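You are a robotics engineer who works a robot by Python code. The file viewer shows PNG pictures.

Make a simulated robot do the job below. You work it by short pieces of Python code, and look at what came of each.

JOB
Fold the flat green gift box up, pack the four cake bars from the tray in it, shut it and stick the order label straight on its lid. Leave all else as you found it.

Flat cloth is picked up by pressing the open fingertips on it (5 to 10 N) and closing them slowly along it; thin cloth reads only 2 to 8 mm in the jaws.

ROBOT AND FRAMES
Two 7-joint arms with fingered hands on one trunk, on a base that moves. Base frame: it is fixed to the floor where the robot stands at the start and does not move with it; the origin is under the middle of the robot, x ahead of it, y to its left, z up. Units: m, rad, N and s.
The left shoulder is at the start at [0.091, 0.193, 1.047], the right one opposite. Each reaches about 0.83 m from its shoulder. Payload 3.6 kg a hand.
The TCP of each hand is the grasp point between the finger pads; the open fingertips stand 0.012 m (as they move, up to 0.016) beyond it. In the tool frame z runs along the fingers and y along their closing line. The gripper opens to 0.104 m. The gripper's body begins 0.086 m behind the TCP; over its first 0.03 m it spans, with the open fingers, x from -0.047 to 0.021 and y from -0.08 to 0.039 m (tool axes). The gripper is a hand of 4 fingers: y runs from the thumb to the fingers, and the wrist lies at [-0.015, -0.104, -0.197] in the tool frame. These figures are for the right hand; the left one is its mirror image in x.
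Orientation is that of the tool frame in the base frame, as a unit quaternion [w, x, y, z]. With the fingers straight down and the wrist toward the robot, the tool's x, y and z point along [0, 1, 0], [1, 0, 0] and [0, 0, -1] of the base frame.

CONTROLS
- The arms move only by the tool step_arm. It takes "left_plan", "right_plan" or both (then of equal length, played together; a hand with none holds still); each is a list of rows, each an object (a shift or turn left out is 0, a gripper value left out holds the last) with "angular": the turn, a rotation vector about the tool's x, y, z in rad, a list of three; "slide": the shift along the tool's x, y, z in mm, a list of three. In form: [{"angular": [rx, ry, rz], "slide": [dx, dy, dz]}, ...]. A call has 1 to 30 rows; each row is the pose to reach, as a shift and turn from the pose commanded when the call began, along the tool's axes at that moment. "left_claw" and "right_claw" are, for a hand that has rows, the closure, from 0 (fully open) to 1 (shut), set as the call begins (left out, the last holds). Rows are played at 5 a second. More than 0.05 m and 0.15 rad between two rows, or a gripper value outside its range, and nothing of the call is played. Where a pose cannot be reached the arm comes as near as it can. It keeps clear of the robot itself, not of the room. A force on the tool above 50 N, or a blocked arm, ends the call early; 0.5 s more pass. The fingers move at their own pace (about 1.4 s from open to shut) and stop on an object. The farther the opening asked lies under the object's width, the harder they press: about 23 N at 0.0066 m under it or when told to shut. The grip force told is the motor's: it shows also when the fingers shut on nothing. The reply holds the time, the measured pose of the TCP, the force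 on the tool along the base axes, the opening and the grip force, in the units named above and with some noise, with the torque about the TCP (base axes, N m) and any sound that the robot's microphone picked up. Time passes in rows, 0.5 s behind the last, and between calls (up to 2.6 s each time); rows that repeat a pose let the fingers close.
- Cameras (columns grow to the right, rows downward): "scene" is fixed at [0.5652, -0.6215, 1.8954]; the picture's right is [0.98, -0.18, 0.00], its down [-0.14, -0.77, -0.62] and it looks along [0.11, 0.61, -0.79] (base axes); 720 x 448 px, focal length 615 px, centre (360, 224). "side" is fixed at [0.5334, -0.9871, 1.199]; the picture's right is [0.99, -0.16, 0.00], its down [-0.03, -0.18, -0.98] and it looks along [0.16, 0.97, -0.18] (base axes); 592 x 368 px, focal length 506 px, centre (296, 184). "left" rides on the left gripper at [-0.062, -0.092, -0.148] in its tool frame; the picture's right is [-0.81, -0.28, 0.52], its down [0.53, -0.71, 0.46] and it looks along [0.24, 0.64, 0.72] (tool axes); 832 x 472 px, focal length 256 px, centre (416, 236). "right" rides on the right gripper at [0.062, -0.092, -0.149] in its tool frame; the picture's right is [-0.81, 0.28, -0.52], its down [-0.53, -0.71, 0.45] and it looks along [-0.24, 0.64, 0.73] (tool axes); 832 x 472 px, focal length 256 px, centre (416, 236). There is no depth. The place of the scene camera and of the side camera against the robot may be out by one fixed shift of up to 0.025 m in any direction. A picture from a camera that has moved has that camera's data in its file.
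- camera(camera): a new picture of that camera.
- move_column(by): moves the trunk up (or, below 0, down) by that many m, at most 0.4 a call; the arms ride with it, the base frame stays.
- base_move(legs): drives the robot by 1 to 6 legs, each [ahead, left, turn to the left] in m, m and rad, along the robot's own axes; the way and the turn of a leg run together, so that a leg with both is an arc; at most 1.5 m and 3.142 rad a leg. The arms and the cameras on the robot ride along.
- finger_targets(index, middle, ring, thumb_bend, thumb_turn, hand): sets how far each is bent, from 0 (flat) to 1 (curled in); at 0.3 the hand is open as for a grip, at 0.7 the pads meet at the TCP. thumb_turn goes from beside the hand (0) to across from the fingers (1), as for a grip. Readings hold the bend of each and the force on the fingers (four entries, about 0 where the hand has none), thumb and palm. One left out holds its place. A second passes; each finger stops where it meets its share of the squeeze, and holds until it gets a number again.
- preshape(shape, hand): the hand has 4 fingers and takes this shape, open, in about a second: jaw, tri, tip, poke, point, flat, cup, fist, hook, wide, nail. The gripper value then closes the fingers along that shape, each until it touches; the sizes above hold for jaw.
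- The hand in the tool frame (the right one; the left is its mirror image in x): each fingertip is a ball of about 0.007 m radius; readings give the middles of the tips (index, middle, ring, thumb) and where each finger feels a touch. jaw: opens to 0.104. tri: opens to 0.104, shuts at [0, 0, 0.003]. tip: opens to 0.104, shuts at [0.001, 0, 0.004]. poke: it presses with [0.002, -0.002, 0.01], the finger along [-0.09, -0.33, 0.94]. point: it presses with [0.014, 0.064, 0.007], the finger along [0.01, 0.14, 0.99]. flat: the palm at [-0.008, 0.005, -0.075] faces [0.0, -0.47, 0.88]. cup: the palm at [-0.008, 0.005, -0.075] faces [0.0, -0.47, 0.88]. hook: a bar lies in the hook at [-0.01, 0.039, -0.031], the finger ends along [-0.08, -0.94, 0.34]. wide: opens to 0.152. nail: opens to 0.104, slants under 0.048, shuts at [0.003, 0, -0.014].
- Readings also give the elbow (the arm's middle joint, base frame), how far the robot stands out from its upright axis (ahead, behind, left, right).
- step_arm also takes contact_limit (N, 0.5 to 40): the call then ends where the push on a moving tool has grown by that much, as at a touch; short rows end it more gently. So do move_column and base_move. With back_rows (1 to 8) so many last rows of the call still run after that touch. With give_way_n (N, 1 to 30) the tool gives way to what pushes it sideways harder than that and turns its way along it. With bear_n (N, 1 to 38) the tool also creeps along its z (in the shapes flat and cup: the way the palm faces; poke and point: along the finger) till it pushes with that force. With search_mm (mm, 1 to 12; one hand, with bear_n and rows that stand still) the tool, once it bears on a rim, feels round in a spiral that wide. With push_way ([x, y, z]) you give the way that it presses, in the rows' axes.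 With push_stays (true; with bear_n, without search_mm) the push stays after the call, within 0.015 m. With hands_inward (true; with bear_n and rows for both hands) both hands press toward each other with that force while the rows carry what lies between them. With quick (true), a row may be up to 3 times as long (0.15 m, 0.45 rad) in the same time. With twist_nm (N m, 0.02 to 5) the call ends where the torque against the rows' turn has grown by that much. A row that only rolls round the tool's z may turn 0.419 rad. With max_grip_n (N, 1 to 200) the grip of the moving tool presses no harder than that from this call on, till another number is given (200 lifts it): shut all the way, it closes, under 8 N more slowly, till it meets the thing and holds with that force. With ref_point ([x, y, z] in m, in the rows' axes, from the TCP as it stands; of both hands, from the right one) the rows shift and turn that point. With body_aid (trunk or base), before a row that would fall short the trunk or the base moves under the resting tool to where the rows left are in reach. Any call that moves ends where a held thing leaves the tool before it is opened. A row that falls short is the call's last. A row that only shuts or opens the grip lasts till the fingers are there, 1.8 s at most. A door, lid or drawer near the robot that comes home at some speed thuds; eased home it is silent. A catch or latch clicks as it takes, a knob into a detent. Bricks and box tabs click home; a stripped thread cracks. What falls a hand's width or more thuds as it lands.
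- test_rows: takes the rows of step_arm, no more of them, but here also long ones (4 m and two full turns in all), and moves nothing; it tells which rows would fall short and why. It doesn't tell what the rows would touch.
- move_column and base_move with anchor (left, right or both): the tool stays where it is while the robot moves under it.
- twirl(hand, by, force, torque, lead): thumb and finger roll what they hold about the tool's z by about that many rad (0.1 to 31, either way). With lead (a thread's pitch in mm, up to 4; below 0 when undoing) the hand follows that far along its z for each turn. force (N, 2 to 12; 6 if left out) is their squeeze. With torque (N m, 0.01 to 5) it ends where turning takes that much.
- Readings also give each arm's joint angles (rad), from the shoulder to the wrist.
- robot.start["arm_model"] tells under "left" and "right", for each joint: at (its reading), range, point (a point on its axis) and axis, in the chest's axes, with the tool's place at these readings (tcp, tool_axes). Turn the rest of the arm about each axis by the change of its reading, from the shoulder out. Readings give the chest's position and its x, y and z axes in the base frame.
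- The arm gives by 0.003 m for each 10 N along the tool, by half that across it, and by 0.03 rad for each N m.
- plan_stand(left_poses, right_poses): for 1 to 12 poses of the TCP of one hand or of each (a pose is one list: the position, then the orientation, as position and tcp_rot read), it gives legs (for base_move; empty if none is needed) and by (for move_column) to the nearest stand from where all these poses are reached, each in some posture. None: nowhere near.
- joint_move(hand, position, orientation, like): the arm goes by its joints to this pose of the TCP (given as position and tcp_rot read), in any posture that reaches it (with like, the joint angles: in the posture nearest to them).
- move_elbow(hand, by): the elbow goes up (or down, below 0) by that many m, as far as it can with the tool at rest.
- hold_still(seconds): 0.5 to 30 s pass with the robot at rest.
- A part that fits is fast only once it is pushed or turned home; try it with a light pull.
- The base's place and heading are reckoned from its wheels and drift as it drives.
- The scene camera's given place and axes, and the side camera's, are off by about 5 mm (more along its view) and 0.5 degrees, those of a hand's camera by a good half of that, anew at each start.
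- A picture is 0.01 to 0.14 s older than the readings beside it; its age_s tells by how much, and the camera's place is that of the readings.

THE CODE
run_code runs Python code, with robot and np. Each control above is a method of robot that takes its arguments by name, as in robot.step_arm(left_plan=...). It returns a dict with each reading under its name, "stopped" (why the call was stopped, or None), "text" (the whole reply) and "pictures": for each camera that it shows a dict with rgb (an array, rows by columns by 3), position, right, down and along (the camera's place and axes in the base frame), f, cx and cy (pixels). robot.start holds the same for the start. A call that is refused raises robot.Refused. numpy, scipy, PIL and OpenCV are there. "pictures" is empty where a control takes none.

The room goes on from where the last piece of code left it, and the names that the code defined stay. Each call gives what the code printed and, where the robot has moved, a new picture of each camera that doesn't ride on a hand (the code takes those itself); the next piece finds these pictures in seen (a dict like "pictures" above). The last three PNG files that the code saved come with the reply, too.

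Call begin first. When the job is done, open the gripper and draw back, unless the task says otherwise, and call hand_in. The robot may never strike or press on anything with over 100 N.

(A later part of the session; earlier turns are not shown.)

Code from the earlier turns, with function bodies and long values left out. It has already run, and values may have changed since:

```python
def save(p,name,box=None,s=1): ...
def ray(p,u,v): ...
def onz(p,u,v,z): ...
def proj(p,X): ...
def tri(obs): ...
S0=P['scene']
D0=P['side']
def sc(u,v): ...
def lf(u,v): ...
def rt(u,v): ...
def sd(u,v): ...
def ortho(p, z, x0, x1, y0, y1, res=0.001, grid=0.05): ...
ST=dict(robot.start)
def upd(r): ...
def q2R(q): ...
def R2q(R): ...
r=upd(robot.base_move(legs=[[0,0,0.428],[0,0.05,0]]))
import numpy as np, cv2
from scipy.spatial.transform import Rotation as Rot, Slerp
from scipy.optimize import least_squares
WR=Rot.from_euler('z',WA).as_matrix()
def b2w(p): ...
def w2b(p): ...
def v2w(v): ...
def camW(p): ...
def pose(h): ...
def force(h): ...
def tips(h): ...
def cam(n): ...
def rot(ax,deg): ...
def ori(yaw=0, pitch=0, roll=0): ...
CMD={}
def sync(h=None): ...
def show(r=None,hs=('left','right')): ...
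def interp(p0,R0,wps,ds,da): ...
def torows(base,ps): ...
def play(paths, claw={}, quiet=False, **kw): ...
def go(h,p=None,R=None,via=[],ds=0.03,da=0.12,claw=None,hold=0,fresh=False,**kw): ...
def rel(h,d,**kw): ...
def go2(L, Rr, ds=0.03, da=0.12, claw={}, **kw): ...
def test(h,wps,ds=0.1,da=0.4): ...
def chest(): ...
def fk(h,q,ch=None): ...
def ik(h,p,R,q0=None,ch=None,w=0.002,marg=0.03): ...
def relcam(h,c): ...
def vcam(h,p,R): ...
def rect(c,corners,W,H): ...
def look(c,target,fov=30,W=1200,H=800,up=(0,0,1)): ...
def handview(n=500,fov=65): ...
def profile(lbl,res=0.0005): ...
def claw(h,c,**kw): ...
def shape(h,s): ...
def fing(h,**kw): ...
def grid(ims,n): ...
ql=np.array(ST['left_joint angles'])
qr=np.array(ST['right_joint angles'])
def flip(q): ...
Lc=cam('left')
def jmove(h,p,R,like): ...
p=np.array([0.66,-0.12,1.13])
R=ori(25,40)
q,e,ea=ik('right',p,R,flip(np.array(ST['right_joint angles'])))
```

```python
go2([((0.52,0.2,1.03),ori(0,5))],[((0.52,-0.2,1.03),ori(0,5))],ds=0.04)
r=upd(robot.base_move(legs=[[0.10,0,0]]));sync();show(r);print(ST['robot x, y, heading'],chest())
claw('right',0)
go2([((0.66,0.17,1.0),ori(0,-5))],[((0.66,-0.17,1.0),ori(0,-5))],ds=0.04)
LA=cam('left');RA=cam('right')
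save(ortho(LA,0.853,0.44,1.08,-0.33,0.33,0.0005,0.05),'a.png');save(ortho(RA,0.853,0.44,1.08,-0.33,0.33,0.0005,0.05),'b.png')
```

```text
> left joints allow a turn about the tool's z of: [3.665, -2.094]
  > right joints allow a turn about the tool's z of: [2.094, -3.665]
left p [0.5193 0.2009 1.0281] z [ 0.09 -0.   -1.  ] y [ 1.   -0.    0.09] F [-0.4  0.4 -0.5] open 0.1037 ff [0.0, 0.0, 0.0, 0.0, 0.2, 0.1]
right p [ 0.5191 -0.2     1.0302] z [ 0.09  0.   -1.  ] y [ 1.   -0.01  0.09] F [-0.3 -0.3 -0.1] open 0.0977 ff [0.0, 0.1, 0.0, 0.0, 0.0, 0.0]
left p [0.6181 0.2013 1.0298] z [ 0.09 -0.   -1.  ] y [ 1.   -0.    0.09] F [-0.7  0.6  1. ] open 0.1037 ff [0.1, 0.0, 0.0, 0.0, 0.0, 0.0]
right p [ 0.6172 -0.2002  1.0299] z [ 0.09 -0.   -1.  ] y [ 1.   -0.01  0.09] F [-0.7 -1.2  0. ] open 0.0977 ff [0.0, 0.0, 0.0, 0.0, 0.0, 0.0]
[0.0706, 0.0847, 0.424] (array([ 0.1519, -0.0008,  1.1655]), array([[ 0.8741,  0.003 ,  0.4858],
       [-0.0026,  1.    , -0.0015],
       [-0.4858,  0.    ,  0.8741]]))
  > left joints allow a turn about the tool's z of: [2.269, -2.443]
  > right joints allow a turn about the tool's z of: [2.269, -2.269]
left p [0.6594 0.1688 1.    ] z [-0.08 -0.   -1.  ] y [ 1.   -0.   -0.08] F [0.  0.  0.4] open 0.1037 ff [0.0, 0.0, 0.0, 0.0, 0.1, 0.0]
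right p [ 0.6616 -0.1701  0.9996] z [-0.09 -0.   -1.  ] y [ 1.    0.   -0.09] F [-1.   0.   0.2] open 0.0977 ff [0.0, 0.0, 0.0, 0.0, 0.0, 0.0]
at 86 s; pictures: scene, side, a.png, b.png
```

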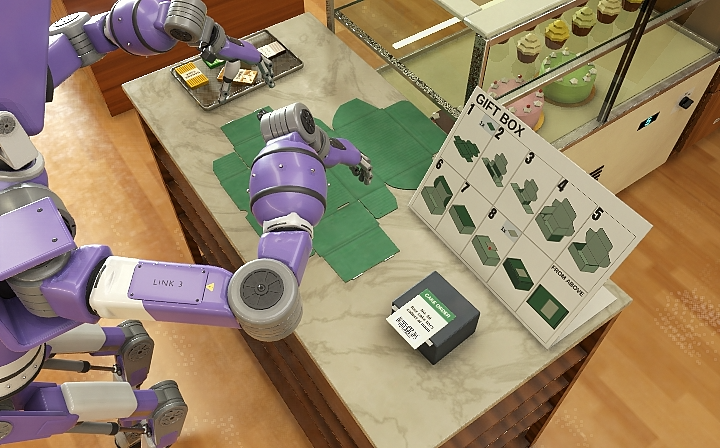

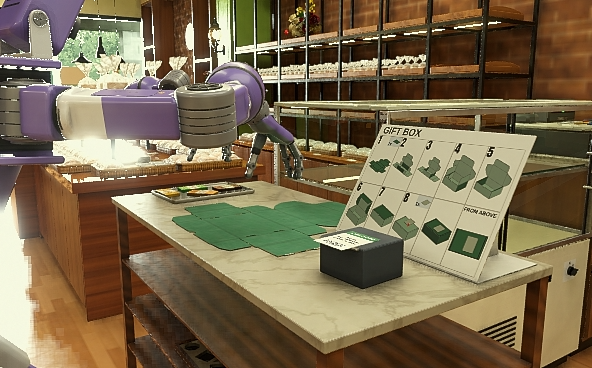

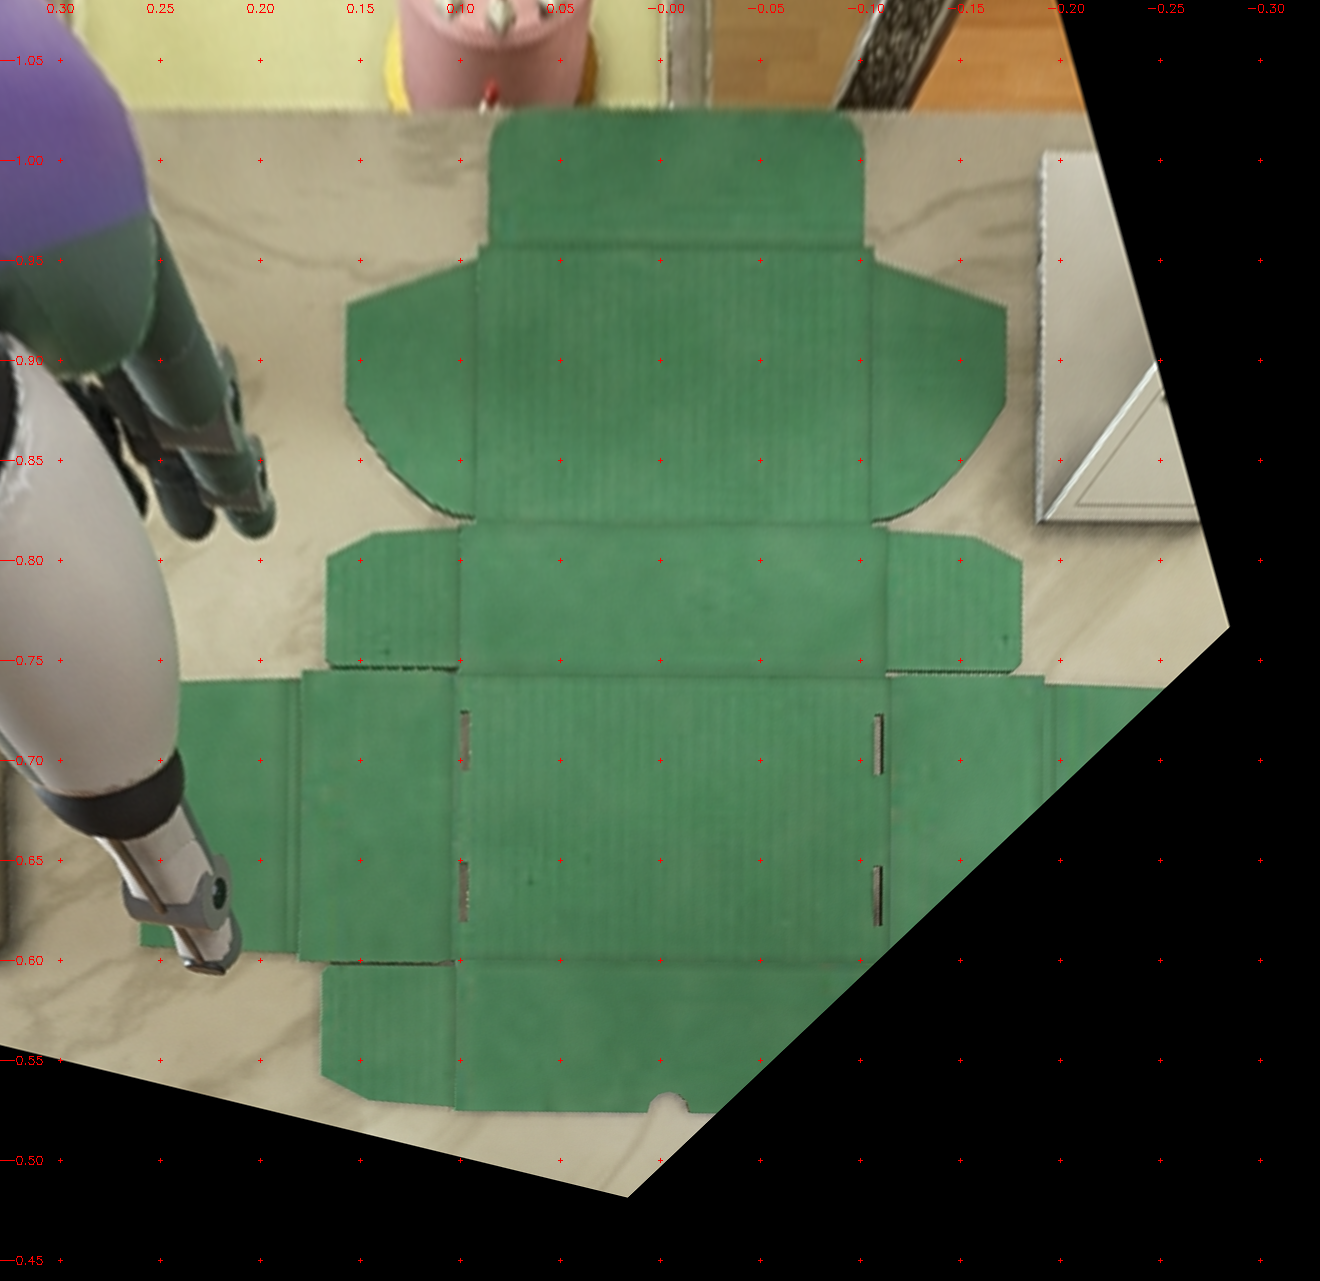

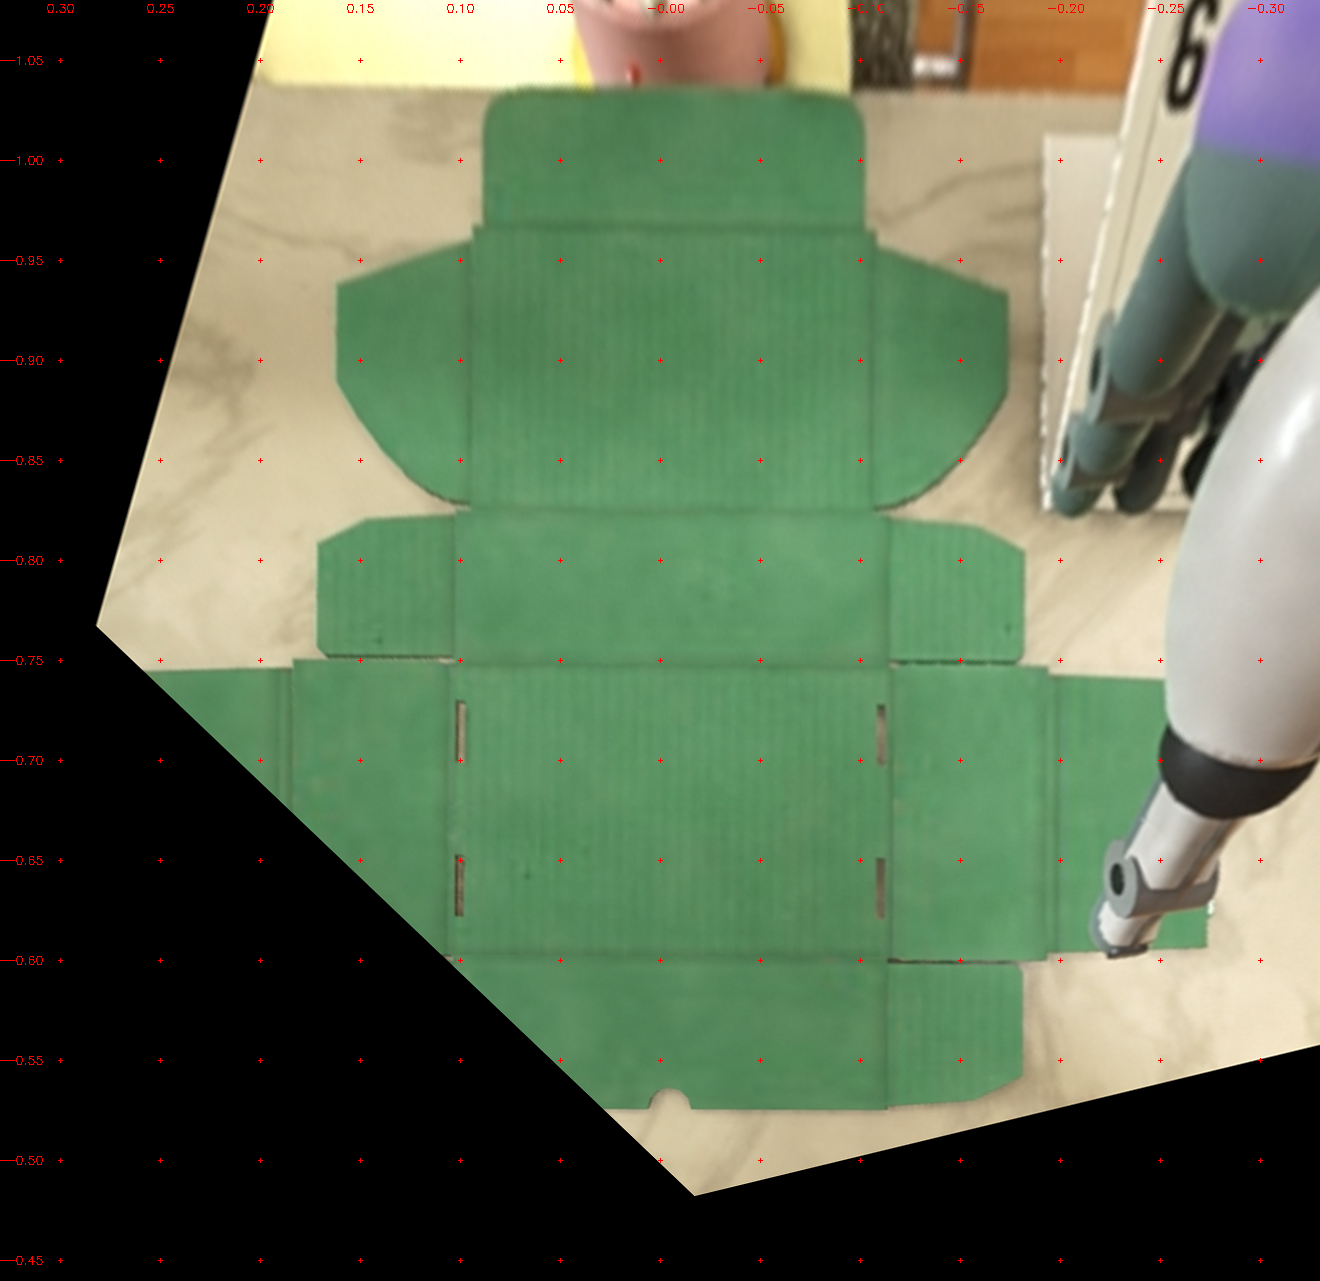

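```python
def camh(h):
    c=cam(h); c['hand']=h; c['tp']=pose(h); return c
views=[]
def snap():
    for h in('left','right'): views.append(camh(h))
snap()
for p,yw,pt in [((0.68,0.16,0.97),-45,0),((0.72,0.17,0.95),-80,10),((0.62,0.2,0.96),-20,25),((0.62,0.13,0.95),20,0),((0.72,0.2,1.03),-30,-15)]:
    go2([(p,ori(yw,pt))],[(np.array(p)*[1,-1,1],ori(-yw,pt))],ds=0.04,quiet=True)
    upd(robot.hold_still(seconds=0.5)); snap()
go2([((0.54,0.25,0.92),ori(0,15))],[((0.54,-0.25,0.92),ori(0,15))],ds=0.04,quiet=True)
for h in('left','right'):
    shape(h,'poke')
    go(h,(0.54,0.25 if h=='left' else -0.25,0.875),quiet=True)
    r=rel(h,(0,0,-0.03),ds=0.002,contact_limit=2)
    r=upd(robot.hold_still(seconds=0.5));show(r,[h]);print(tips(h)[0]); print(r['text'] if h=='left' else '')
    rel(h,(0,0,0.04),quiet=True)
```

```text
STOPPED: stopped in row 15 (left hand): the force on the tool changed by as much as was asked; the commanded pose now lies on the row's line, as far along as the tool got
  > left joints allow a turn about the tool's z of: [0.524, -1.047]
  > stopped in row 15 (left hand): the force on the tool changed by as much as was asked; the commanded pose now lies on the row's line, as far along as the tool got
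left p [0.5436 0.2494 0.8498] z [ 0.25  0.   -0.97] y [ 0.97 -0.01  0.25] F [0.5 1.  0.7] open 0.0 ff [0.5, 0.1, 0.0, 0.0, 0.0, 0.0]
left p [0.5428 0.2484 0.8507] z [ 0.25  0.   -0.97] y [ 0.97 -0.01  0.25] F [ 1.4 -0.8  0.2] open 0.0 ff [0.0, 0.1, 0.0, 0.0, 0.0, 0.0]
[0.5443 0.2461 0.8481]
time: 118.1
left_position: [0.3704, 0.4979, 0.8507]
left_tcp_rot: [0.068, 0.54, 0.832, 0.108]
left_wrist_force: [1.6, -0.2, 0.2]
left_mean force: [0.01, 0.12, 0.22]
left_ft_torque: [-0.01, 0.03, -0.01]
left_opening: 0.0
left_gripper_force: 0.0
left_shape: poke
left_bend: [0.71, 0.93, 0.95, 1.0, 1.0]
left_finger forces: [0.0, 0.1, 0.0, 0.0, 0.0, 0.0]
left_fingertips: [[-0.0023, 0.0008, 0.0029], [0.0087, -0.0041, -0.0467], [0.0247, -0.0071, -0.0549], [-0.0061, -0.0026, -0.0407]]
left_joint angles: [0.798, 1.33, -0.791, 2.405, 0.178, -1.037, 1.304]
left_elbow: [-0.0252, 0.5829, 1.0696]
right_position: [0.5775, 0.0435, 0.9188]
right_tcp_rot: [0.071, 0.536, 0.834, 0.112]
right_wrist_force: [0.7, 0.6, 0.3]
right_mean force: [-0.27, -0.37, -0.26]
right_ft_torque: [0.02, -0.01, -0.02]
right_opening: 0.0977
right_gripper_force: 0.1
right_shape: jaw
right_bend: [0.31, 0.3, 0.3, 0.34, 0.97]
right_finger forces: [0.1, 0.1, 0.0, 0.1, 0.1, 0.1]
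right_fingertips: [[0.0058, 0.0572, 0.003], [-0.0113, 0.0585, 0.0039], [-0.0266, 0.0587, 0.0006], [0.0, -0.0604, 0.0002]]
right_joint angles: [1.173, 1.443, -0.953, 2.513, 0.41, -1.107, 1.302]
right_elbow: [0.3901, -0.3158, 1.1183]
trunk travel left (down, up): [-0.388, 0.148]
robot x, y, heading: [0.0709, 0.0849, 0.424]
stands out: [0.515, 0.262, 0.561, 0.566]
chest position: [0.1202, 0.1083, 1.1645]
chest axes: [[0.7946, 0.3615, -0.4878], [-0.4141, 0.9102, 0.0], [0.444, 0.202, 0.873]]
STOPPED: stopped in row 15 (right hand): the force on the tool changed by as much as was asked; the commanded pose now lies on the row's line, as far along as the tool got
  > right joints allow a turn about the tool's z of: [1.047, -0.524]
  > stopped in row 15 (right hand): the force on the tool changed by as much as was asked; the commanded pose now lies on the row's line, as far along as the tool got
right p [ 0.5426 -0.2509  0.8508] z [ 0.26  0.   -0.96] y [ 0.96 -0.    0.26] F [ 0.4 -0.5 -0.1] open 0.0 ff [0.0, 0.0, 0.1, 0.0, 0.0, 0.0]
right p [ 0.5426 -0.2508  0.8509] z [ 0.26  0.   -0.97] y [ 0.97 -0.    0.26] F [-0.6  0.2 -0.4] open 0.0 ff [0.0, 0.0, 0.0, 0.1, 0.0, 0.0]
[ 0.5439 -0.2479  0.8475]
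at 127 s; pictures: scene, side
```

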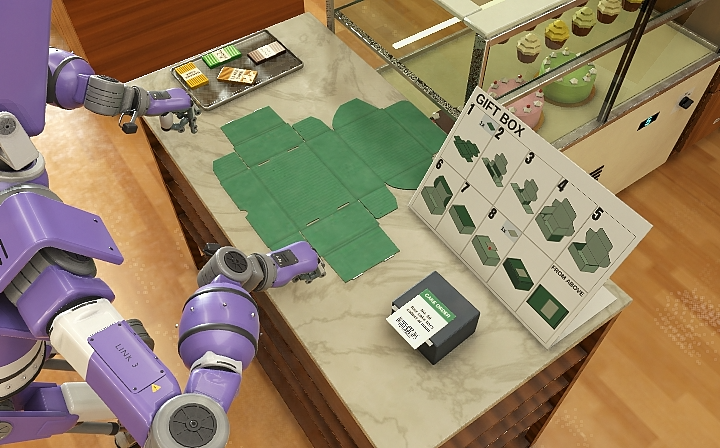

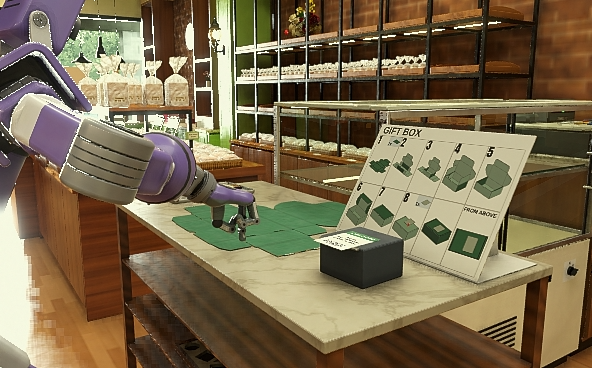

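```python
def handmask(h):
    # static pixels = hand itself
    ims=np.array([v['rgb'] for v in views if v['hand']==h]).astype(float)
    m=np.ones((472,832),np.uint8)
    if h=='left': poly=[(0,170),(160,195),(330,160),(375,170),(425,220),(420,260),(430,330),(480,385),(465,410),(430,400),(330,320),(250,400),(215,472),(0,472)]
    else: poly=[(832-x,y-7) for x,y in [(0,160),(160,195),(330,160),(375,170),(425,220),(420,260),(430,330),(480,385),(465,410),(430,400),(330,320),(250,400),(215,480),(0,480)]]
    cv2.fillPoly(m,[np.array(poly,np.int32)],0)
    return cv2.erode(m,np.ones((9,9),np.uint8))
HM={h:handmask(h) for h in('left','right')}
X0,X1,Y0,Y1,RES=0.47,1.02,-0.33,0.33,0.001
def orth2(c,z):
    xs=np.arange(X1,X0,-RES); ys=np.arange(Y1,Y0,-RES)
    X,Y=np.meshgrid(xs,ys,indexing='ij'); Pw=np.stack([X,Y,np.full_like(X,z)],-1)
    uv=proj(c,Pw).astype(np.float32)
    g=cv2.remap(cv2.cvtColor(c['rgb'],cv2.COLOR_RGB2GRAY),uv[...,0]-0.5,uv[...,1]-0.5,cv2.INTER_CUBIC).astype(np.float32)
    m=cv2.remap(HM[c['hand']] if 'hand' in c else np.ones(c['rgb'].shape[:2],np.uint8),uv[...,0]-0.5,uv[...,1]-0.5,cv2.INTER_NEAREST)
    m[((Pw-c['position'])@c['along'])<0.03]=0
    return g,m,Pw
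# corners of the blank (from left ortho picture), at z=0.853
pts_px=[(455,961),(460,668),(887,673),(888,961),(301,670),(1044,676),(299,961),(1046,961),(455,1110),(887,1110),(465,740),(464,891),(878,744),(877,895),(668,1094),(326,556),(1022,562),(476,521),(872,523),(346,304),(1006,308),(480,250),(873,250),(321,1075),(1022,1075),(141,945),(1207,945),(142,682),(1207,686)]
pts=np.array([[1.08-v*0.0005,0.33-u*0.0005,0.853] for u,v in pts_px])
O=[orth2(c,0.853) for c in views]
def patch(g,m,X,r):
    i=int(round((X1-X[0])/RES));j=int(round((Y1-X[1])/RES))
    if i-r<0 or j-r<0 or i+r>=g.shape[0] or j+r>=g.shape[1]: return None
    if m[i-r:i+r+1,j-r:j+r+1].min()==0: return None
    return g[i-r:i+r+1,j-r:j+r+1],i,j
obs=[]
for k,X in enumerate(pts):
    ref=None
    for a in sorted(range(len(views)),key=lambda a:np.linalg.norm(views[a]['position'][:2]-X[:2])):
        t=patch(O[a][0],O[a][1],X,18)
        if t is not None and patch(O[a][0],O[a][1],X,26) is not None: ref=a;T,i,j=t;break
    if ref is None: continue
    for b in range(len(views)):
        s=patch(O[b][0],O[b][1],X,18+12)
        if s is None: continue
        cc=cv2.matchTemplate(s[0],T,cv2.TM_CCOEFF_NORMED); a_,b_=np.unravel_index(cc.argmax(),cc.shape)
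        if cc.max()<0.8 or min(a_,b_)==0 or max(a_,b_)==24: continue
        da=0.5*(cc[a_-1,b_]-cc[a_+1,b_])/(cc[a_-1,b_]-2*cc[a_,b_]+cc[a_+1,b_]); db=0.5*(cc[a_,b_-1]-cc[a_,b_+1])/(cc[a_,b_-1]-2*cc[a_,b_]+cc[a_,b_+1])
        Xb=np.array([X1-(i+a_-12+da)*RES,Y1-(j+b_-12+db)*RES,0.853])
        obs.append((k,b,*proj(views[b],Xb)))
obs=np.array(obs);print(len(obs),np.bincount(obs[:,1].astype(int)))
def corr(c,x):
    p,R=c['tp']; dR=R@Rot.from_rotvec(x[3:6]).as_matrix()@R.T
    d=dict(c); d['position']=c['position']+R@x[:3]
    for k in('right','down','along'): d[k]=dR@c[k]
    return d
def resid(x):
    cs=[corr(c,x[0:6] if c['hand']=='left' else x[6:12]) for c in views]; Pp=x[12:].reshape(-1,3)
    e=np.concatenate([proj(cs[int(b)],Pp[int(k)])-[u,v] for k,b,u,v in obs])
    return np.r_[e,x[0:3]/0.004,x[3:6]/0.007,x[6:9]/0.004,x[9:12]/0.007,(Pp-pts).ravel()/0.05]
s=least_squares(resid,np.r_[np.zeros(12),pts.ravel()],loss='soft_l1',x_scale=0.001,max_nfev=30)
print(s.x[:12],np.sqrt(np.mean(s.fun[:2*len(obs)]**2)))
PP=s.x[12:].reshape(-1,3)
for k in range(len(pts)): print(k,PP[k],(obs[:,0]==k).sum())
```

```text
97 [ 9  9  7 13  5  5  3  6  5  5 16 14]
[ 0.0021  0.0071  0.0053 -0.0001  0.0016  0.0021 -0.0026  0.0049  0.0095  0.0029 -0.0016 -0.0021] 0.8245562492621706
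0 [0.6066 0.104  0.8428] 3
1 [0.7495 0.1007 0.8539] 1
2 [ 0.7457 -0.1164  0.843 ] 4
3 [ 0.604  -0.1172  0.8433] 5
4 [0.7521 0.1794 0.84  ] 5
5 [ 0.7445 -0.1937  0.8401] 3
6 [0.6073 0.1762 0.84  ] 6
7 [ 0.6047 -0.1916  0.8403] 4
8 [0.529  0.0958 0.8389] 4
9 [ 0.5317 -0.1157  0.8509] 4
10 [0.7144 0.0988 0.8535] 1
11 [0.6435 0.0998 0.8403] 2
12 [ 0.7086 -0.1125  0.8525] 1
13 [ 0.6367 -0.1105  0.8439] 3
14 [ 0.5366 -0.0004  0.8391] 4
15 [0.8056 0.1657 0.8411] 4
16 [ 0.8092 -0.1845  0.8411] 3
17 [0.8285 0.0902 0.8406] 7
18 [ 0.825  -0.1088  0.8391] 6
19 [0.9263 0.1513 0.8537] 1
20 [ 0.9278 -0.1683  0.8463] 5
21 [0.9688 0.0909 0.8413] 4
22 [ 0.9611 -0.1078  0.8408] 6
23 [0.5477 0.1671 0.8386] 3
24 [ 0.5482 -0.1828  0.8514] 1
25 [0.6132 0.2608 0.841 ] 2
26 [ 0.6119 -0.2731  0.8524] 1
27 [0.7432 0.26   0.8418] 2
28 [ 0.7462 -0.2883  0.842 ] 2
at 127 s; pictures: none, as the robot has not moved
```

```python
CX={'left':s.x[:6].copy(),'right':s.x[6:12].copy()}
ZB=0.842
for it in range(2):
    cv_=[corr(c,CX[c['hand']]) for c in views]
    O=[orth2(c,ZB) for c in cv_]
    # features: corners in each ortho
    pts=[]
    for g,m,Pw in O:
        f=cv2.goodFeaturesToTrack(cv2.GaussianBlur(g,(0,0),1.2),40,0.02,15,mask=cv2.erode(m,np.ones((41,41),np.uint8)),blockSize=7)
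        for u,v in f[:,0]:
            X=Pw[int(v),int(u)]
            if abs(X[1])<0.3 and not(X[0]>0.8 and X[1]<-0.185) and X[0]<1.0 and all(np.linalg.norm(X-q)>0.012 for q in pts): pts.append(X)
    pts=np.array(pts); obs=[]
    for k,X in enumerate(pts):
        ref=None
        for a in sorted(range(len(views)),key=lambda a:np.linalg.norm(views[a]['position'][:2]-X[:2])):
            if patch(O[a][0],O[a][1],X,19) is not None: ref=a;T,i,j=patch(O[a][0],O[a][1],X,12);break
        if ref is None: continue
        oo=[]
        for b in range(len(views)):
            s_=patch(O[b][0],O[b][1],X,18)
            if s_ is None: continue
            cc=cv2.matchTemplate(s_[0],T,cv2.TM_CCOEFF_NORMED); a_,b_=np.unravel_index(cc.argmax(),cc.shape)
            if cc.max()<0.85 or min(a_,b_)==0 or max(a_,b_)==12: continue
            da=0.5*(cc[a_-1,b_]-cc[a_+1,b_])/(cc[a_-1,b_]-2*cc[a_,b_]+cc[a_+1,b_]); db=0.5*(cc[a_,b_-1]-cc[a_,b_+1])/(cc[a_,b_-1]-2*cc[a_,b_]+cc[a_,b_+1])
            oo.append((k,b,*proj(cv_[b],np.array([X1-(i+a_-6+da)*RES,Y1-(j+b_-6+db)*RES,ZB]))))
        if len(oo)>=3: obs+=oo
    obs=np.array(obs); K=obs[:,0].astype(int);B=obs[:,1].astype(int)
    def resid(x,full=False):
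        cs=[corr(c,x[0:6] if c['hand']=='left' else x[6:12]) for c in views]
        for c in cs: c['f']=c['f']*(1+(x[13] if c['hand']=='left' else x[14]))
        W=np.array([onz(cs[b],u,v,x[12]) for k,b,u,v in zip(K,B,obs[:,2],obs[:,3])])
        M=np.array([W[K==k].mean(0) for k in K])
        e=np.concatenate([proj(cs[b],M[i])-obs[i,2:] for i,b in enumerate(B)])
        return np.r_[e,x[0:3]/0.004,x[3:6]/0.007,x[6:9]/0.004,x[9:12]/0.007,x[13:15]/0.002]
    s=least_squares(resid,np.r_[CX['left'],CX['right'],ZB,0,0],loss='soft_l1',f_scale=0.6,x_scale=0.001,max_nfev=15)
    print(len(obs),s.x,np.sqrt(np.mean(s.fun[:2*len(obs)]**2)),np.median(abs(s.fun[:2*len(obs)])))
    CX={'left':s.x[:6].copy(),'right':s.x[6:12].copy()}
def hcam(h): return corr(camh(h),CX[h])
save(ortho(corr(views[0],CX['left']),ZB,0.44,1.08,-0.33,0.33,0.0005,0.05),'a.png');save(ortho(corr(views[1],CX['right']),ZB,0.44,1.08,-0.33,0.33,0.0005,0.05),'b.png')
```

```text
345 [ 0.0017  0.007   0.0036  0.001   0.0054  0.0018 -0.0016  0.0034  0.0094  0.0005 -0.0016  0.002   0.84   -0.0014 -0.0006] 0.7496142523964375 0.4144728999588665
361 [ 0.0016  0.0071  0.0034  0.0013  0.0056  0.0017 -0.0015  0.004   0.0092  0.0015 -0.0019  0.002   0.8401 -0.001  -0.0009] 0.7685716080268088 0.43184761174681796
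at 127 s; pictures: a.png, b.png
```

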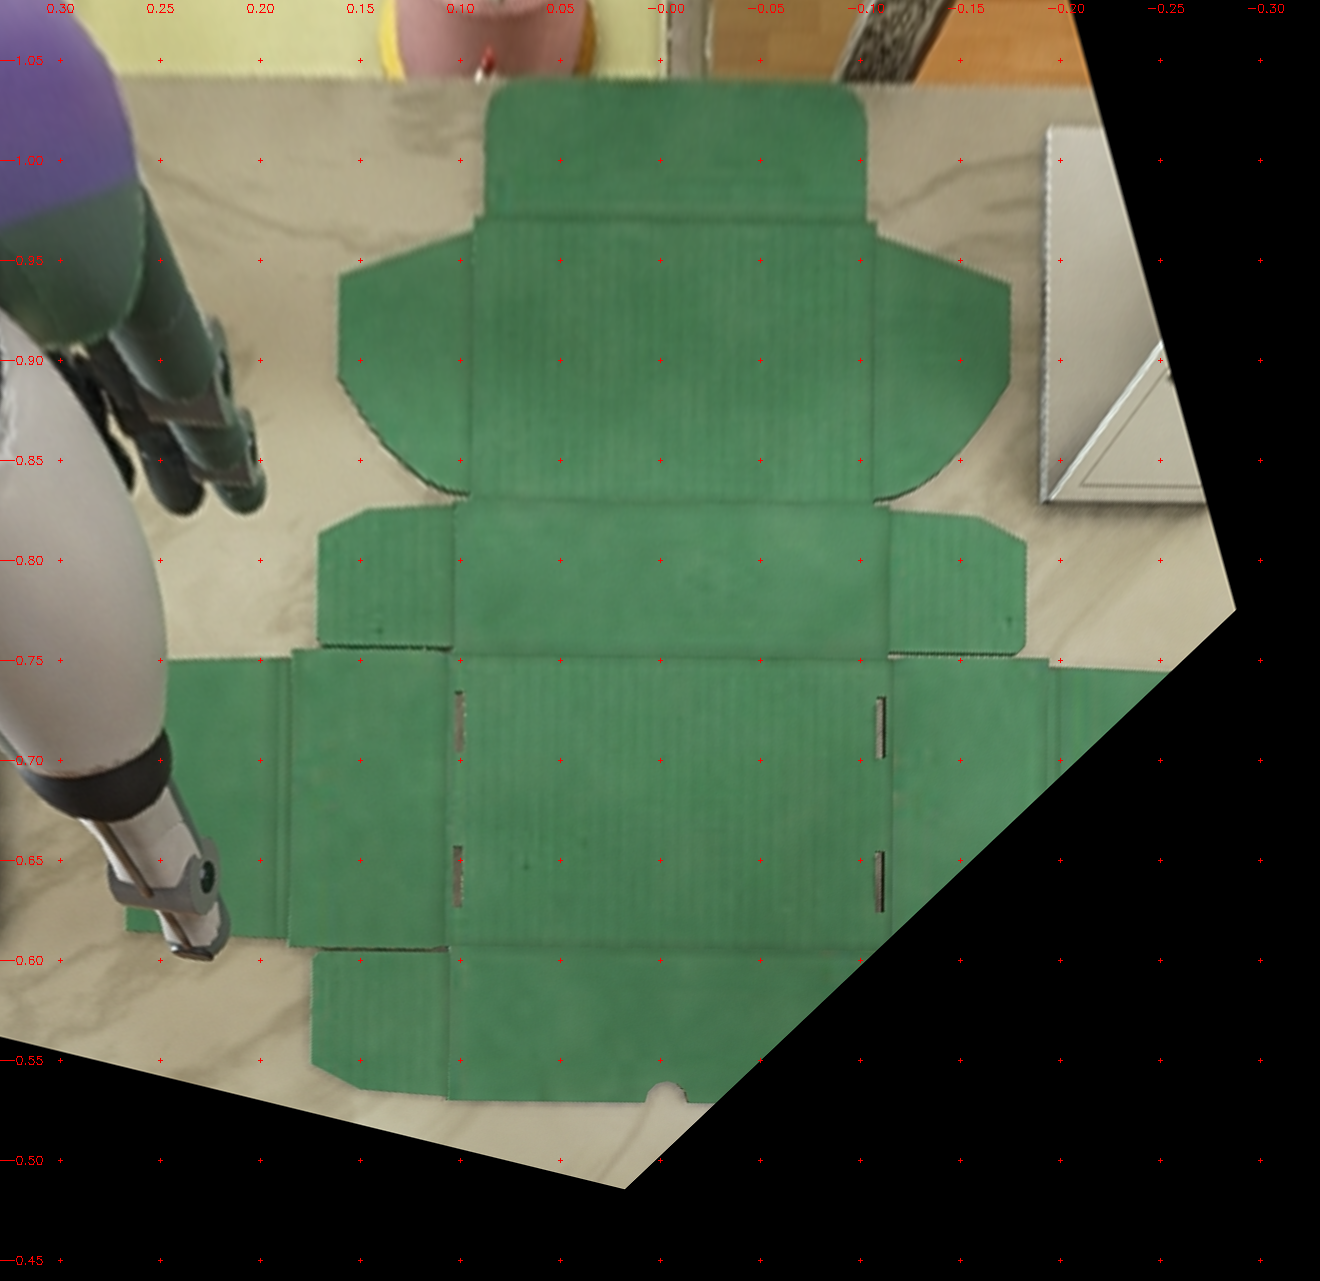

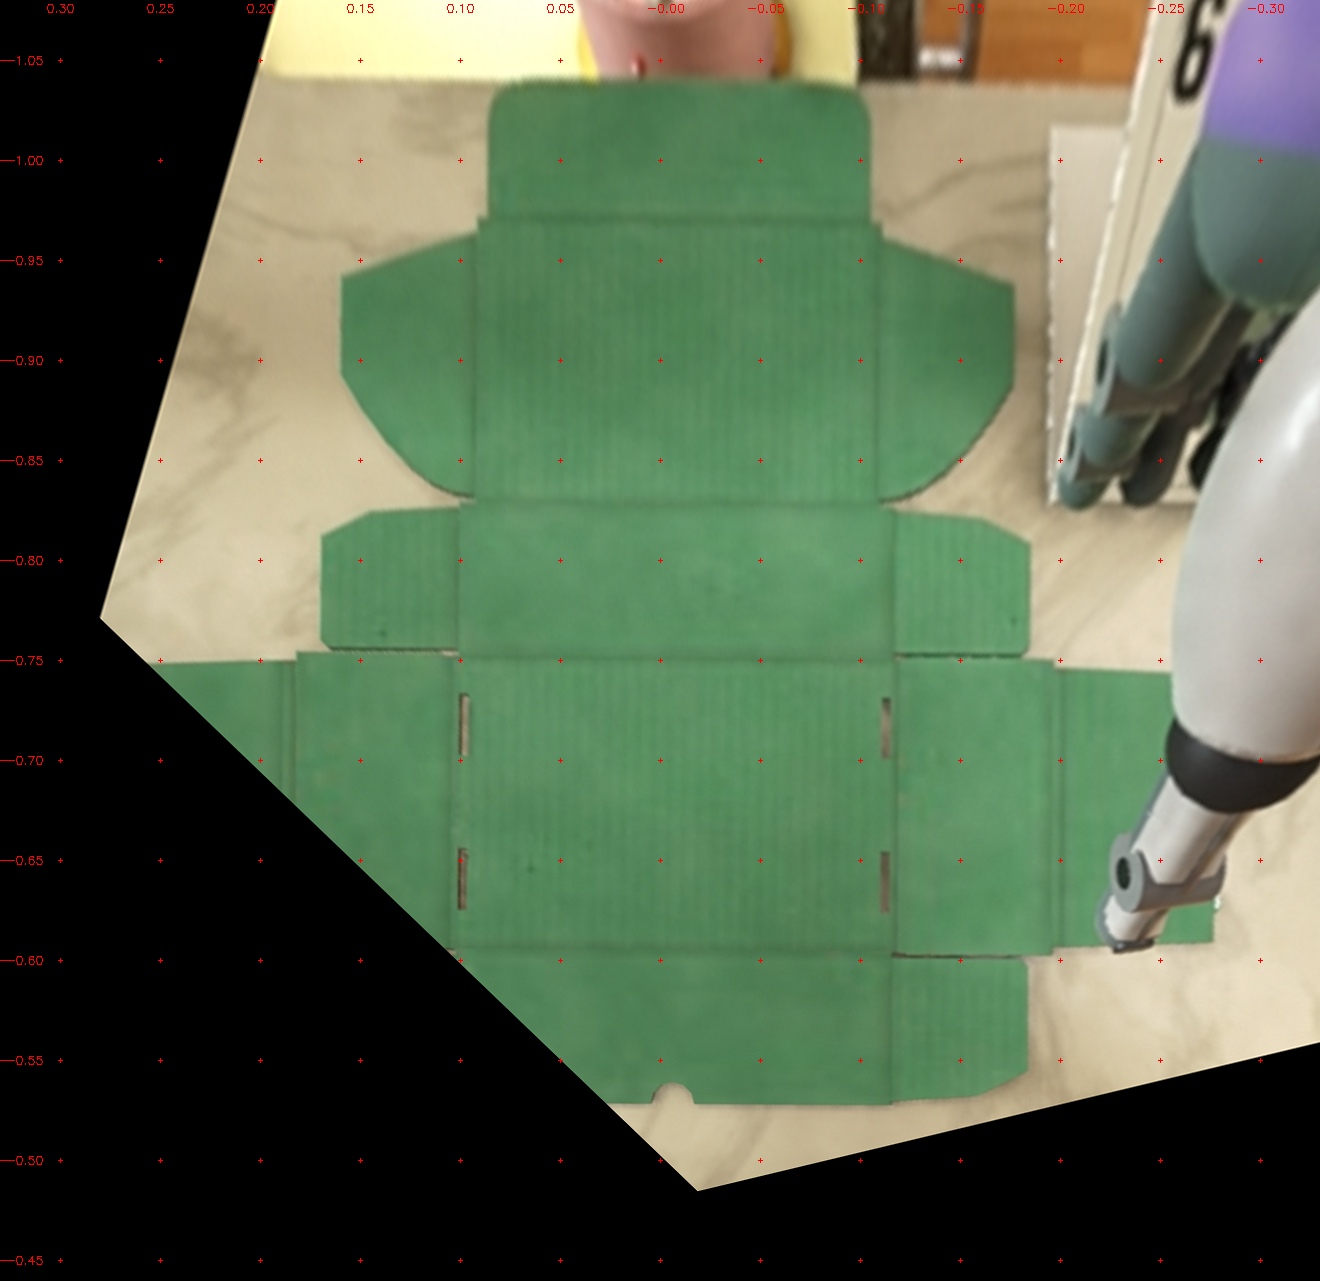

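```python
def fcorr(c,x):
    d=dict(c); d['position']=c['position']+x[:3]; dR=Rot.from_rotvec(x[3:6]).as_matrix()
    for k in('right','down','along'): d[k]=dR@c[k]
    return d
FX={}
dat={'scene':(camW(S0),[((160+u/4,20+v/4),(x,y,0.842)) for (u,v),(x,y) in [((742,1050),(0.609,-0.277)),((959,924),(0.742,-0.277)),((243,431),(0.614,0.267)),((435,344),(0.748,0.266)),((357,594),(0.606,0.106)),((580,487),(0.754,0.104)),((793,718),(0.751,-0.116)),((557,844),(0.603,-0.116)),((786,312),(0.942,0.160)),((531,987),(0.546,-0.183)),((997,747),(0.829,-0.195))]]),
     'side':(camW(D0),[((120+u/3,110+v/3),(x,y,0.842)) for (u,v),(x,y) in [((478,438),(0.609,-0.277)),((193,296),(0.614,0.267)),((322,279),(0.748,0.266)),((362,384),(0.603,-0.116)),((327,420),(0.546,-0.183)),((512,359),(0.751,-0.116))]])}
for n,(c,d) in dat.items():
    uv=np.array([a for a,b in d]);XX=np.array([b for a,b in d])
    s=least_squares(lambda x:np.r_[(proj(fcorr(c,x),XX)-uv).ravel(),x[:3]/0.02,x[3:]/0.008],np.zeros(6),loss='soft_l1');FX[n]=s.x;print(n,s.x,s.fun[:-6].round(1))
def fcam(n): return fcorr(cam(n),FX[n])
ZT=0.840
# box model: frame at centre of bottom, mid-plane
BD,BW=0.147,0.222
BOX=dict(x=0.678,y=-0.005,z=ZT+0.001,yaw=-0.55,pitch=0,roll=0,F=0,B=0,lid=0,tuck=0,eFL=0,eFR=0,eBL=0,eBR=0,sL=0,sR=0,rL=0,rR=0,iL=0,iR=0,fL=0,fR=0)
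def T(R=np.eye(3),t=(0,0,0)):
    M=np.eye(4);M[:3,:3]=R;M[:3,3]=t;return M
def frames(b):
    # each panel frame: x outward from hinge, y along hinge, z = inner face normal
    def child(M,t,yaw,ang): return M@T(rot('z',yaw),t)@T(rot('y',-ang))
    f={'bot':T(rot('z',b['yaw'])@rot('y',b['pitch'])@rot('x',b['roll']),(b['x'],b['y'],b['z']))}
    f['F']=child(f['bot'],(-BD/2,0,0),180,b['F']); f['B']=child(f['bot'],(BD/2,0,0),0,b['B'])
    f['lid']=child(f['B'],(0.0775,0,0),0,b['lid']); f['tuck']=child(f['lid'],(0.141,0,0),0,b['tuck'])
    for s_,n in((1,'L'),(-1,'R')):
        f['eF'+n]=child(f['F'],(0,-s_*0.109,0),-90*s_,b['eF'+n]); f['eB'+n]=child(f['B'],(0,s_*0.109,0),90*s_,b['eB'+n])
        f['s'+n]=child(f['bot'],(0,s_*BW/2,0),90*s_,b['s'+n]); f['r'+n]=child(f['s'+n],(0.078,0,0),0,b['r'+n]); f['i'+n]=child(f['r'+n],(0.0065,0,0),0,b['i'+n])
        f['f'+n]=child(f['lid'],(0,s_*0.1,0),90*s_,b['f'+n])
    return f
def rectp(L,w): return [(0,-w),(L,-w),(L,w),(0,w)]
ear=[(0,0.002),(0.068,0.002),(0.068,0.057),(0.044,0.070),(0,0.074)]
flap=[(0,0.002),(0.015,0.005),(0.033,0.016),(0.052,0.036),(0.068,0.062),(0.068,0.110),(0,0.134)]
POLY={'bot':[(-BD/2,-BW/2),(BD/2,-BW/2),(BD/2,BW/2),(-BD/2,BW/2)],'F':rectp(0.0755,0.109),'B':rectp(0.0775,0.109),'lid':rectp(0.141,0.1),
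 'tuck':[(0,-0.095),(0.058,-0.095),(0.067,-0.091),(0.07,-0.082),(0.07,0.082),(0.067,0.091),(0.058,0.095),(0,0.095)]}
for s_,n in((1,'L'),(-1,'R')):
    POLY['eF'+n]=[(a,s_*b) for a,b in ear];POLY['eB'+n]=[(a,-s_*b) for a,b in ear];POLY['f'+n]=[(a,-s_*b) for a,b in flap]
    POLY['s'+n]=rectp(0.078,0.074);POLY['r'+n]=rectp(0.0065,0.07);POLY['i'+n]=[(0,-0.07),(0.076,-0.067),(0.076,0.067),(0,0.07)]
def pt(b,n,x,y,z=0): return (frames(b)[n]@np.array([x,y,z,1]))[:3]
def polys(b):
    f=frames(b); return {n:np.array([(f[n]@np.array([x,y,0,1]))[:3] for x,y in POLY[n]]) for n in POLY}
def overlay(c,b=None,s=1.5,box=None,only=None,col=(255,0,0)):
    im=np.ascontiguousarray(cv2.resize(c['rgb'],None,fx=s,fy=s,interpolation=cv2.INTER_CUBIC))
    for n,Q in polys(b or BOX).items():
        if only and n not in only: continue
        for i in range(len(Q)):
            a,b_=Q[i],Q[(i+1)%len(Q)]
            if min((a-c['position'])@c['along'],(b_-c['position'])@c['along'])<0.02: continue
            u=(proj(c,np.array([a,b_]))*s-0.5)*16
            cv2.line(im,tuple(int(x) for x in u[0]),tuple(int(x) for x in u[1]),col,1,cv2.LINE_AA,4)
    if box: im=im[int(box[1]*s):int(box[3]*s),int(box[0]*s):int(box[2]*s)]
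    return im
save(overlay(fcorr(camW(S0),FX['scene']),s=4,box=(190,80,460,300)),'a.png')
save(overlay(fcorr(camW(D0),FX['side']),s=4,box=(130,170,400,290)),'b.png')
save(overlay(corr(views[2],CX['left'])),'c.png')
```

```text
scene [ 0.0066  0.015  -0.0337  0.0065  0.0055 -0.0031] [ 0.2  0.4 -0.3 -0.1 -0.5 -0.6 -0.1 -0.2  0.4 -0.5  0.2  0.1 -0.5  0.6  0.6  0.4  0.3  0.5  0.5 -0.7 -0.9 -0. ]
side [-0.0065  0.0033 -0.0092  0.0031  0.0001  0.002 ] [-1.9  0.1  0.6 -0.4 -2.2 -0.1 -0.5  0.7  2.4 -0.1  1.  -0.2]
at 127 s; pictures: a.png, b.png, c.png
```

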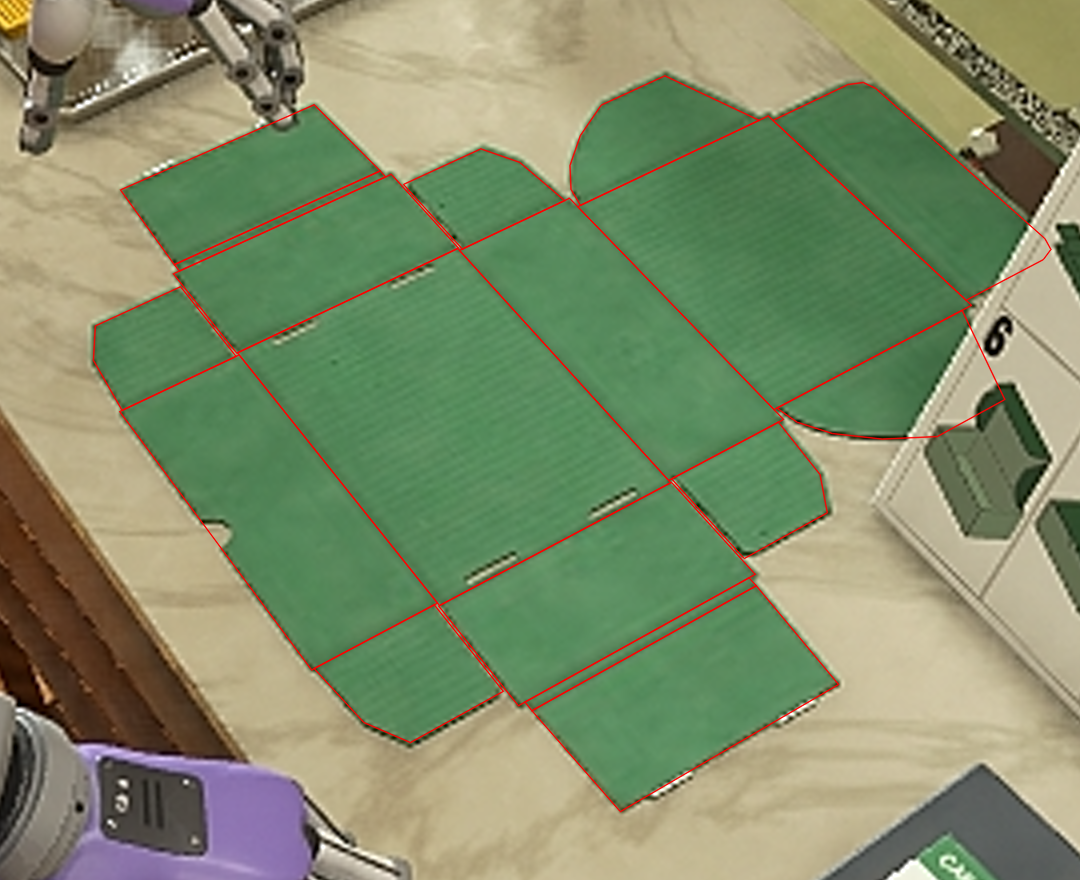

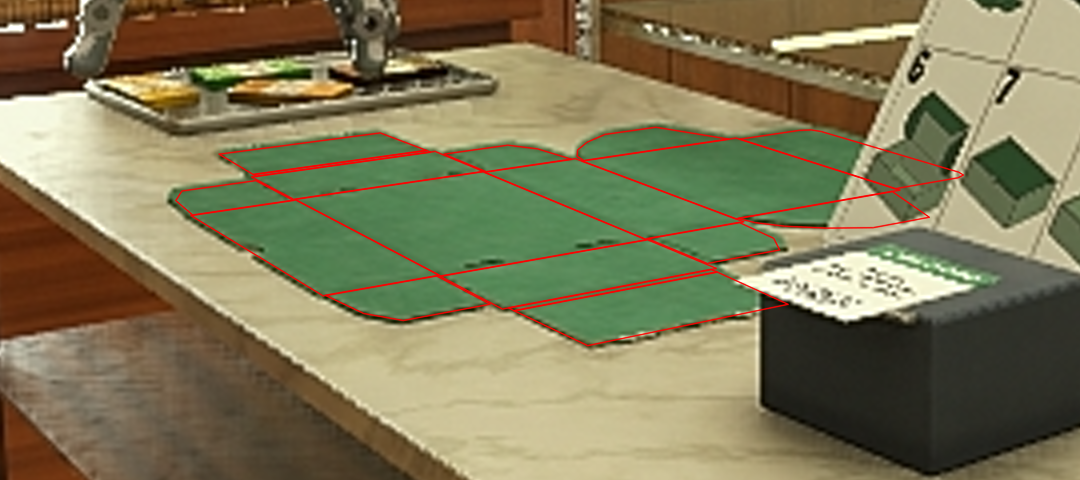

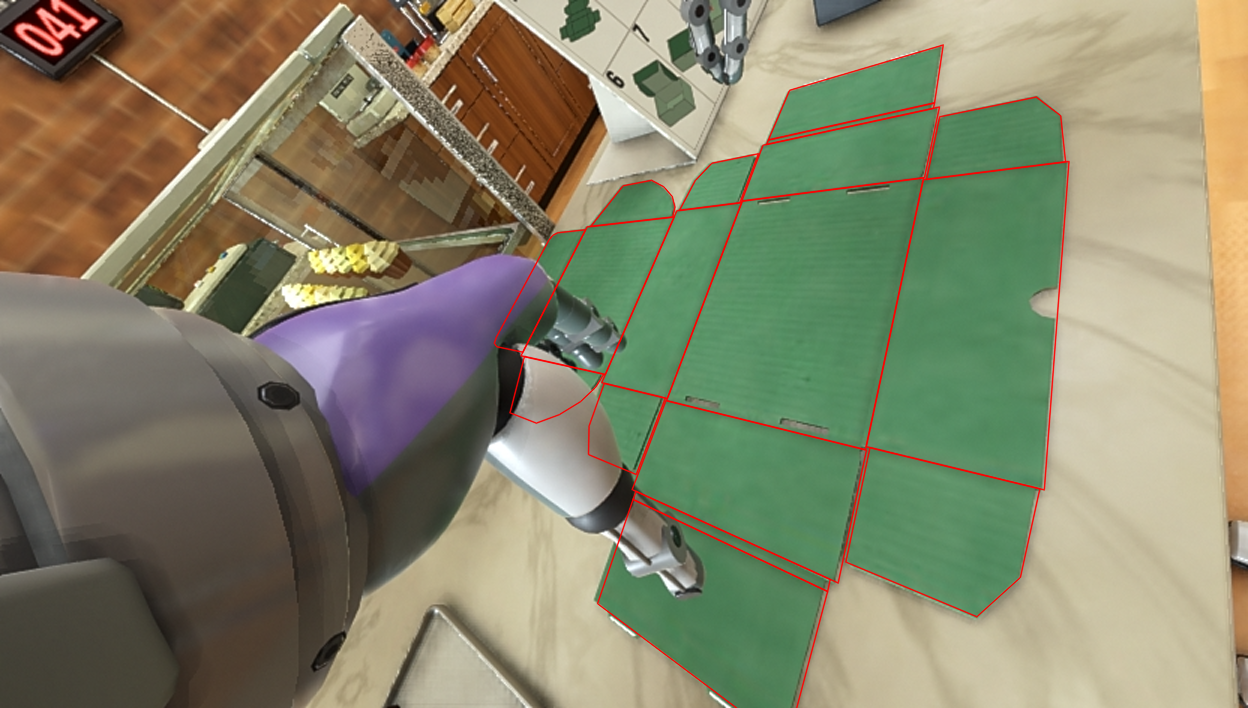

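```python
def tipl(h,i): return np.array(ST[h+'_fingertips'][i])
def tgo(h,i,X,R=None,via=[],**kw):
    R=CMD[h][1] if R is None else R; t=tipl(h,i)
    return go(h,np.array(X)-R@t,R,via=[(np.array(a)-A@t,A) for a,A in via],**kw)
def still(s=0.5):
    r=upd(robot.hold_still(seconds=s)); return r
def mf(h): return v2w(ST[h+'_mean force'])
def touches(r): return [l for l in r['text'].split('\n') if 'touch' in l or 'sound' in l or 'heard' in l]
sync()
tgo('left',0,(0.70,0.05,0.87),ori(-65,12),via=[((0.6,0.2,0.92),ori(-20,12))],quiet=True)
r=rel('left',(0,0,-0.03),ds=0.003,contact_limit=2,quiet=True)
print(tips('left')[0])
rel('left',(0,0,-0.002),quiet=True); r=still();print(mf('left'),tips('left')[0],ST['left_finger forces'],touches(r))
go('right',(0.53,-0.06,0.90),ori(10,5),via=[((0.54,-0.2,0.92),ori(0,10))],quiet=True)
shape('right','nail');claw('right',0.65);print(ST['right_fingertips'],ST['right_bend'])
fing('right',index=0.93);print(ST['right_fingertips'],ST['right_bend'])
Lc=hcam('left');save(overlay(Lc),'a.png')
```

```text
STOPPED: stopped in row 9 (left hand): the force on the tool changed by as much as was asked; the commanded pose now lies on the row's line, as far along as the tool got
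  > left joints allow a turn about the tool's z of: [1.047, -3.316]
  > stopped in row 9 (left hand): the force on the tool changed by as much as was asked; the commanded pose now lies on the row's line, as far along as the tool got
left p [0.7021 0.0501 0.8534] z [ 0.09 -0.19 -0.98] y [ 0.42 -0.88  0.21] F [0.3 0.2 0.5] open 0.0 ff [0.6, 0.0, 0.0, 0.1, 0.0, 0.0]
[0.7006 0.0478 0.8507]
[-0.8697  0.0468  3.14  ] [0.7001 0.0489 0.8492] [3.4, 0.0, 0.0, 0.0, 0.1, 0.0] ['left_touch: [[-0.0048, 0.0048, 0.0106], -, -, -]']
[[0.0018, 0.0238, -0.0138], [-0.0096, -0.0036, -0.0471], [-0.0241, -0.0067, -0.0561], [0.0013, -0.0248, -0.0148]] [0.7, 0.93, 0.95, 0.46, 1.0]
[[0.006, -0.0023, -0.0316], [-0.0093, -0.0038, -0.0467], [-0.0241, -0.0067, -0.0561], [0.0009, -0.0253, -0.0152]] [0.85, 0.93, 0.95, 0.46, 1.0]
at 139 s; pictures: scene, side, a.png
```

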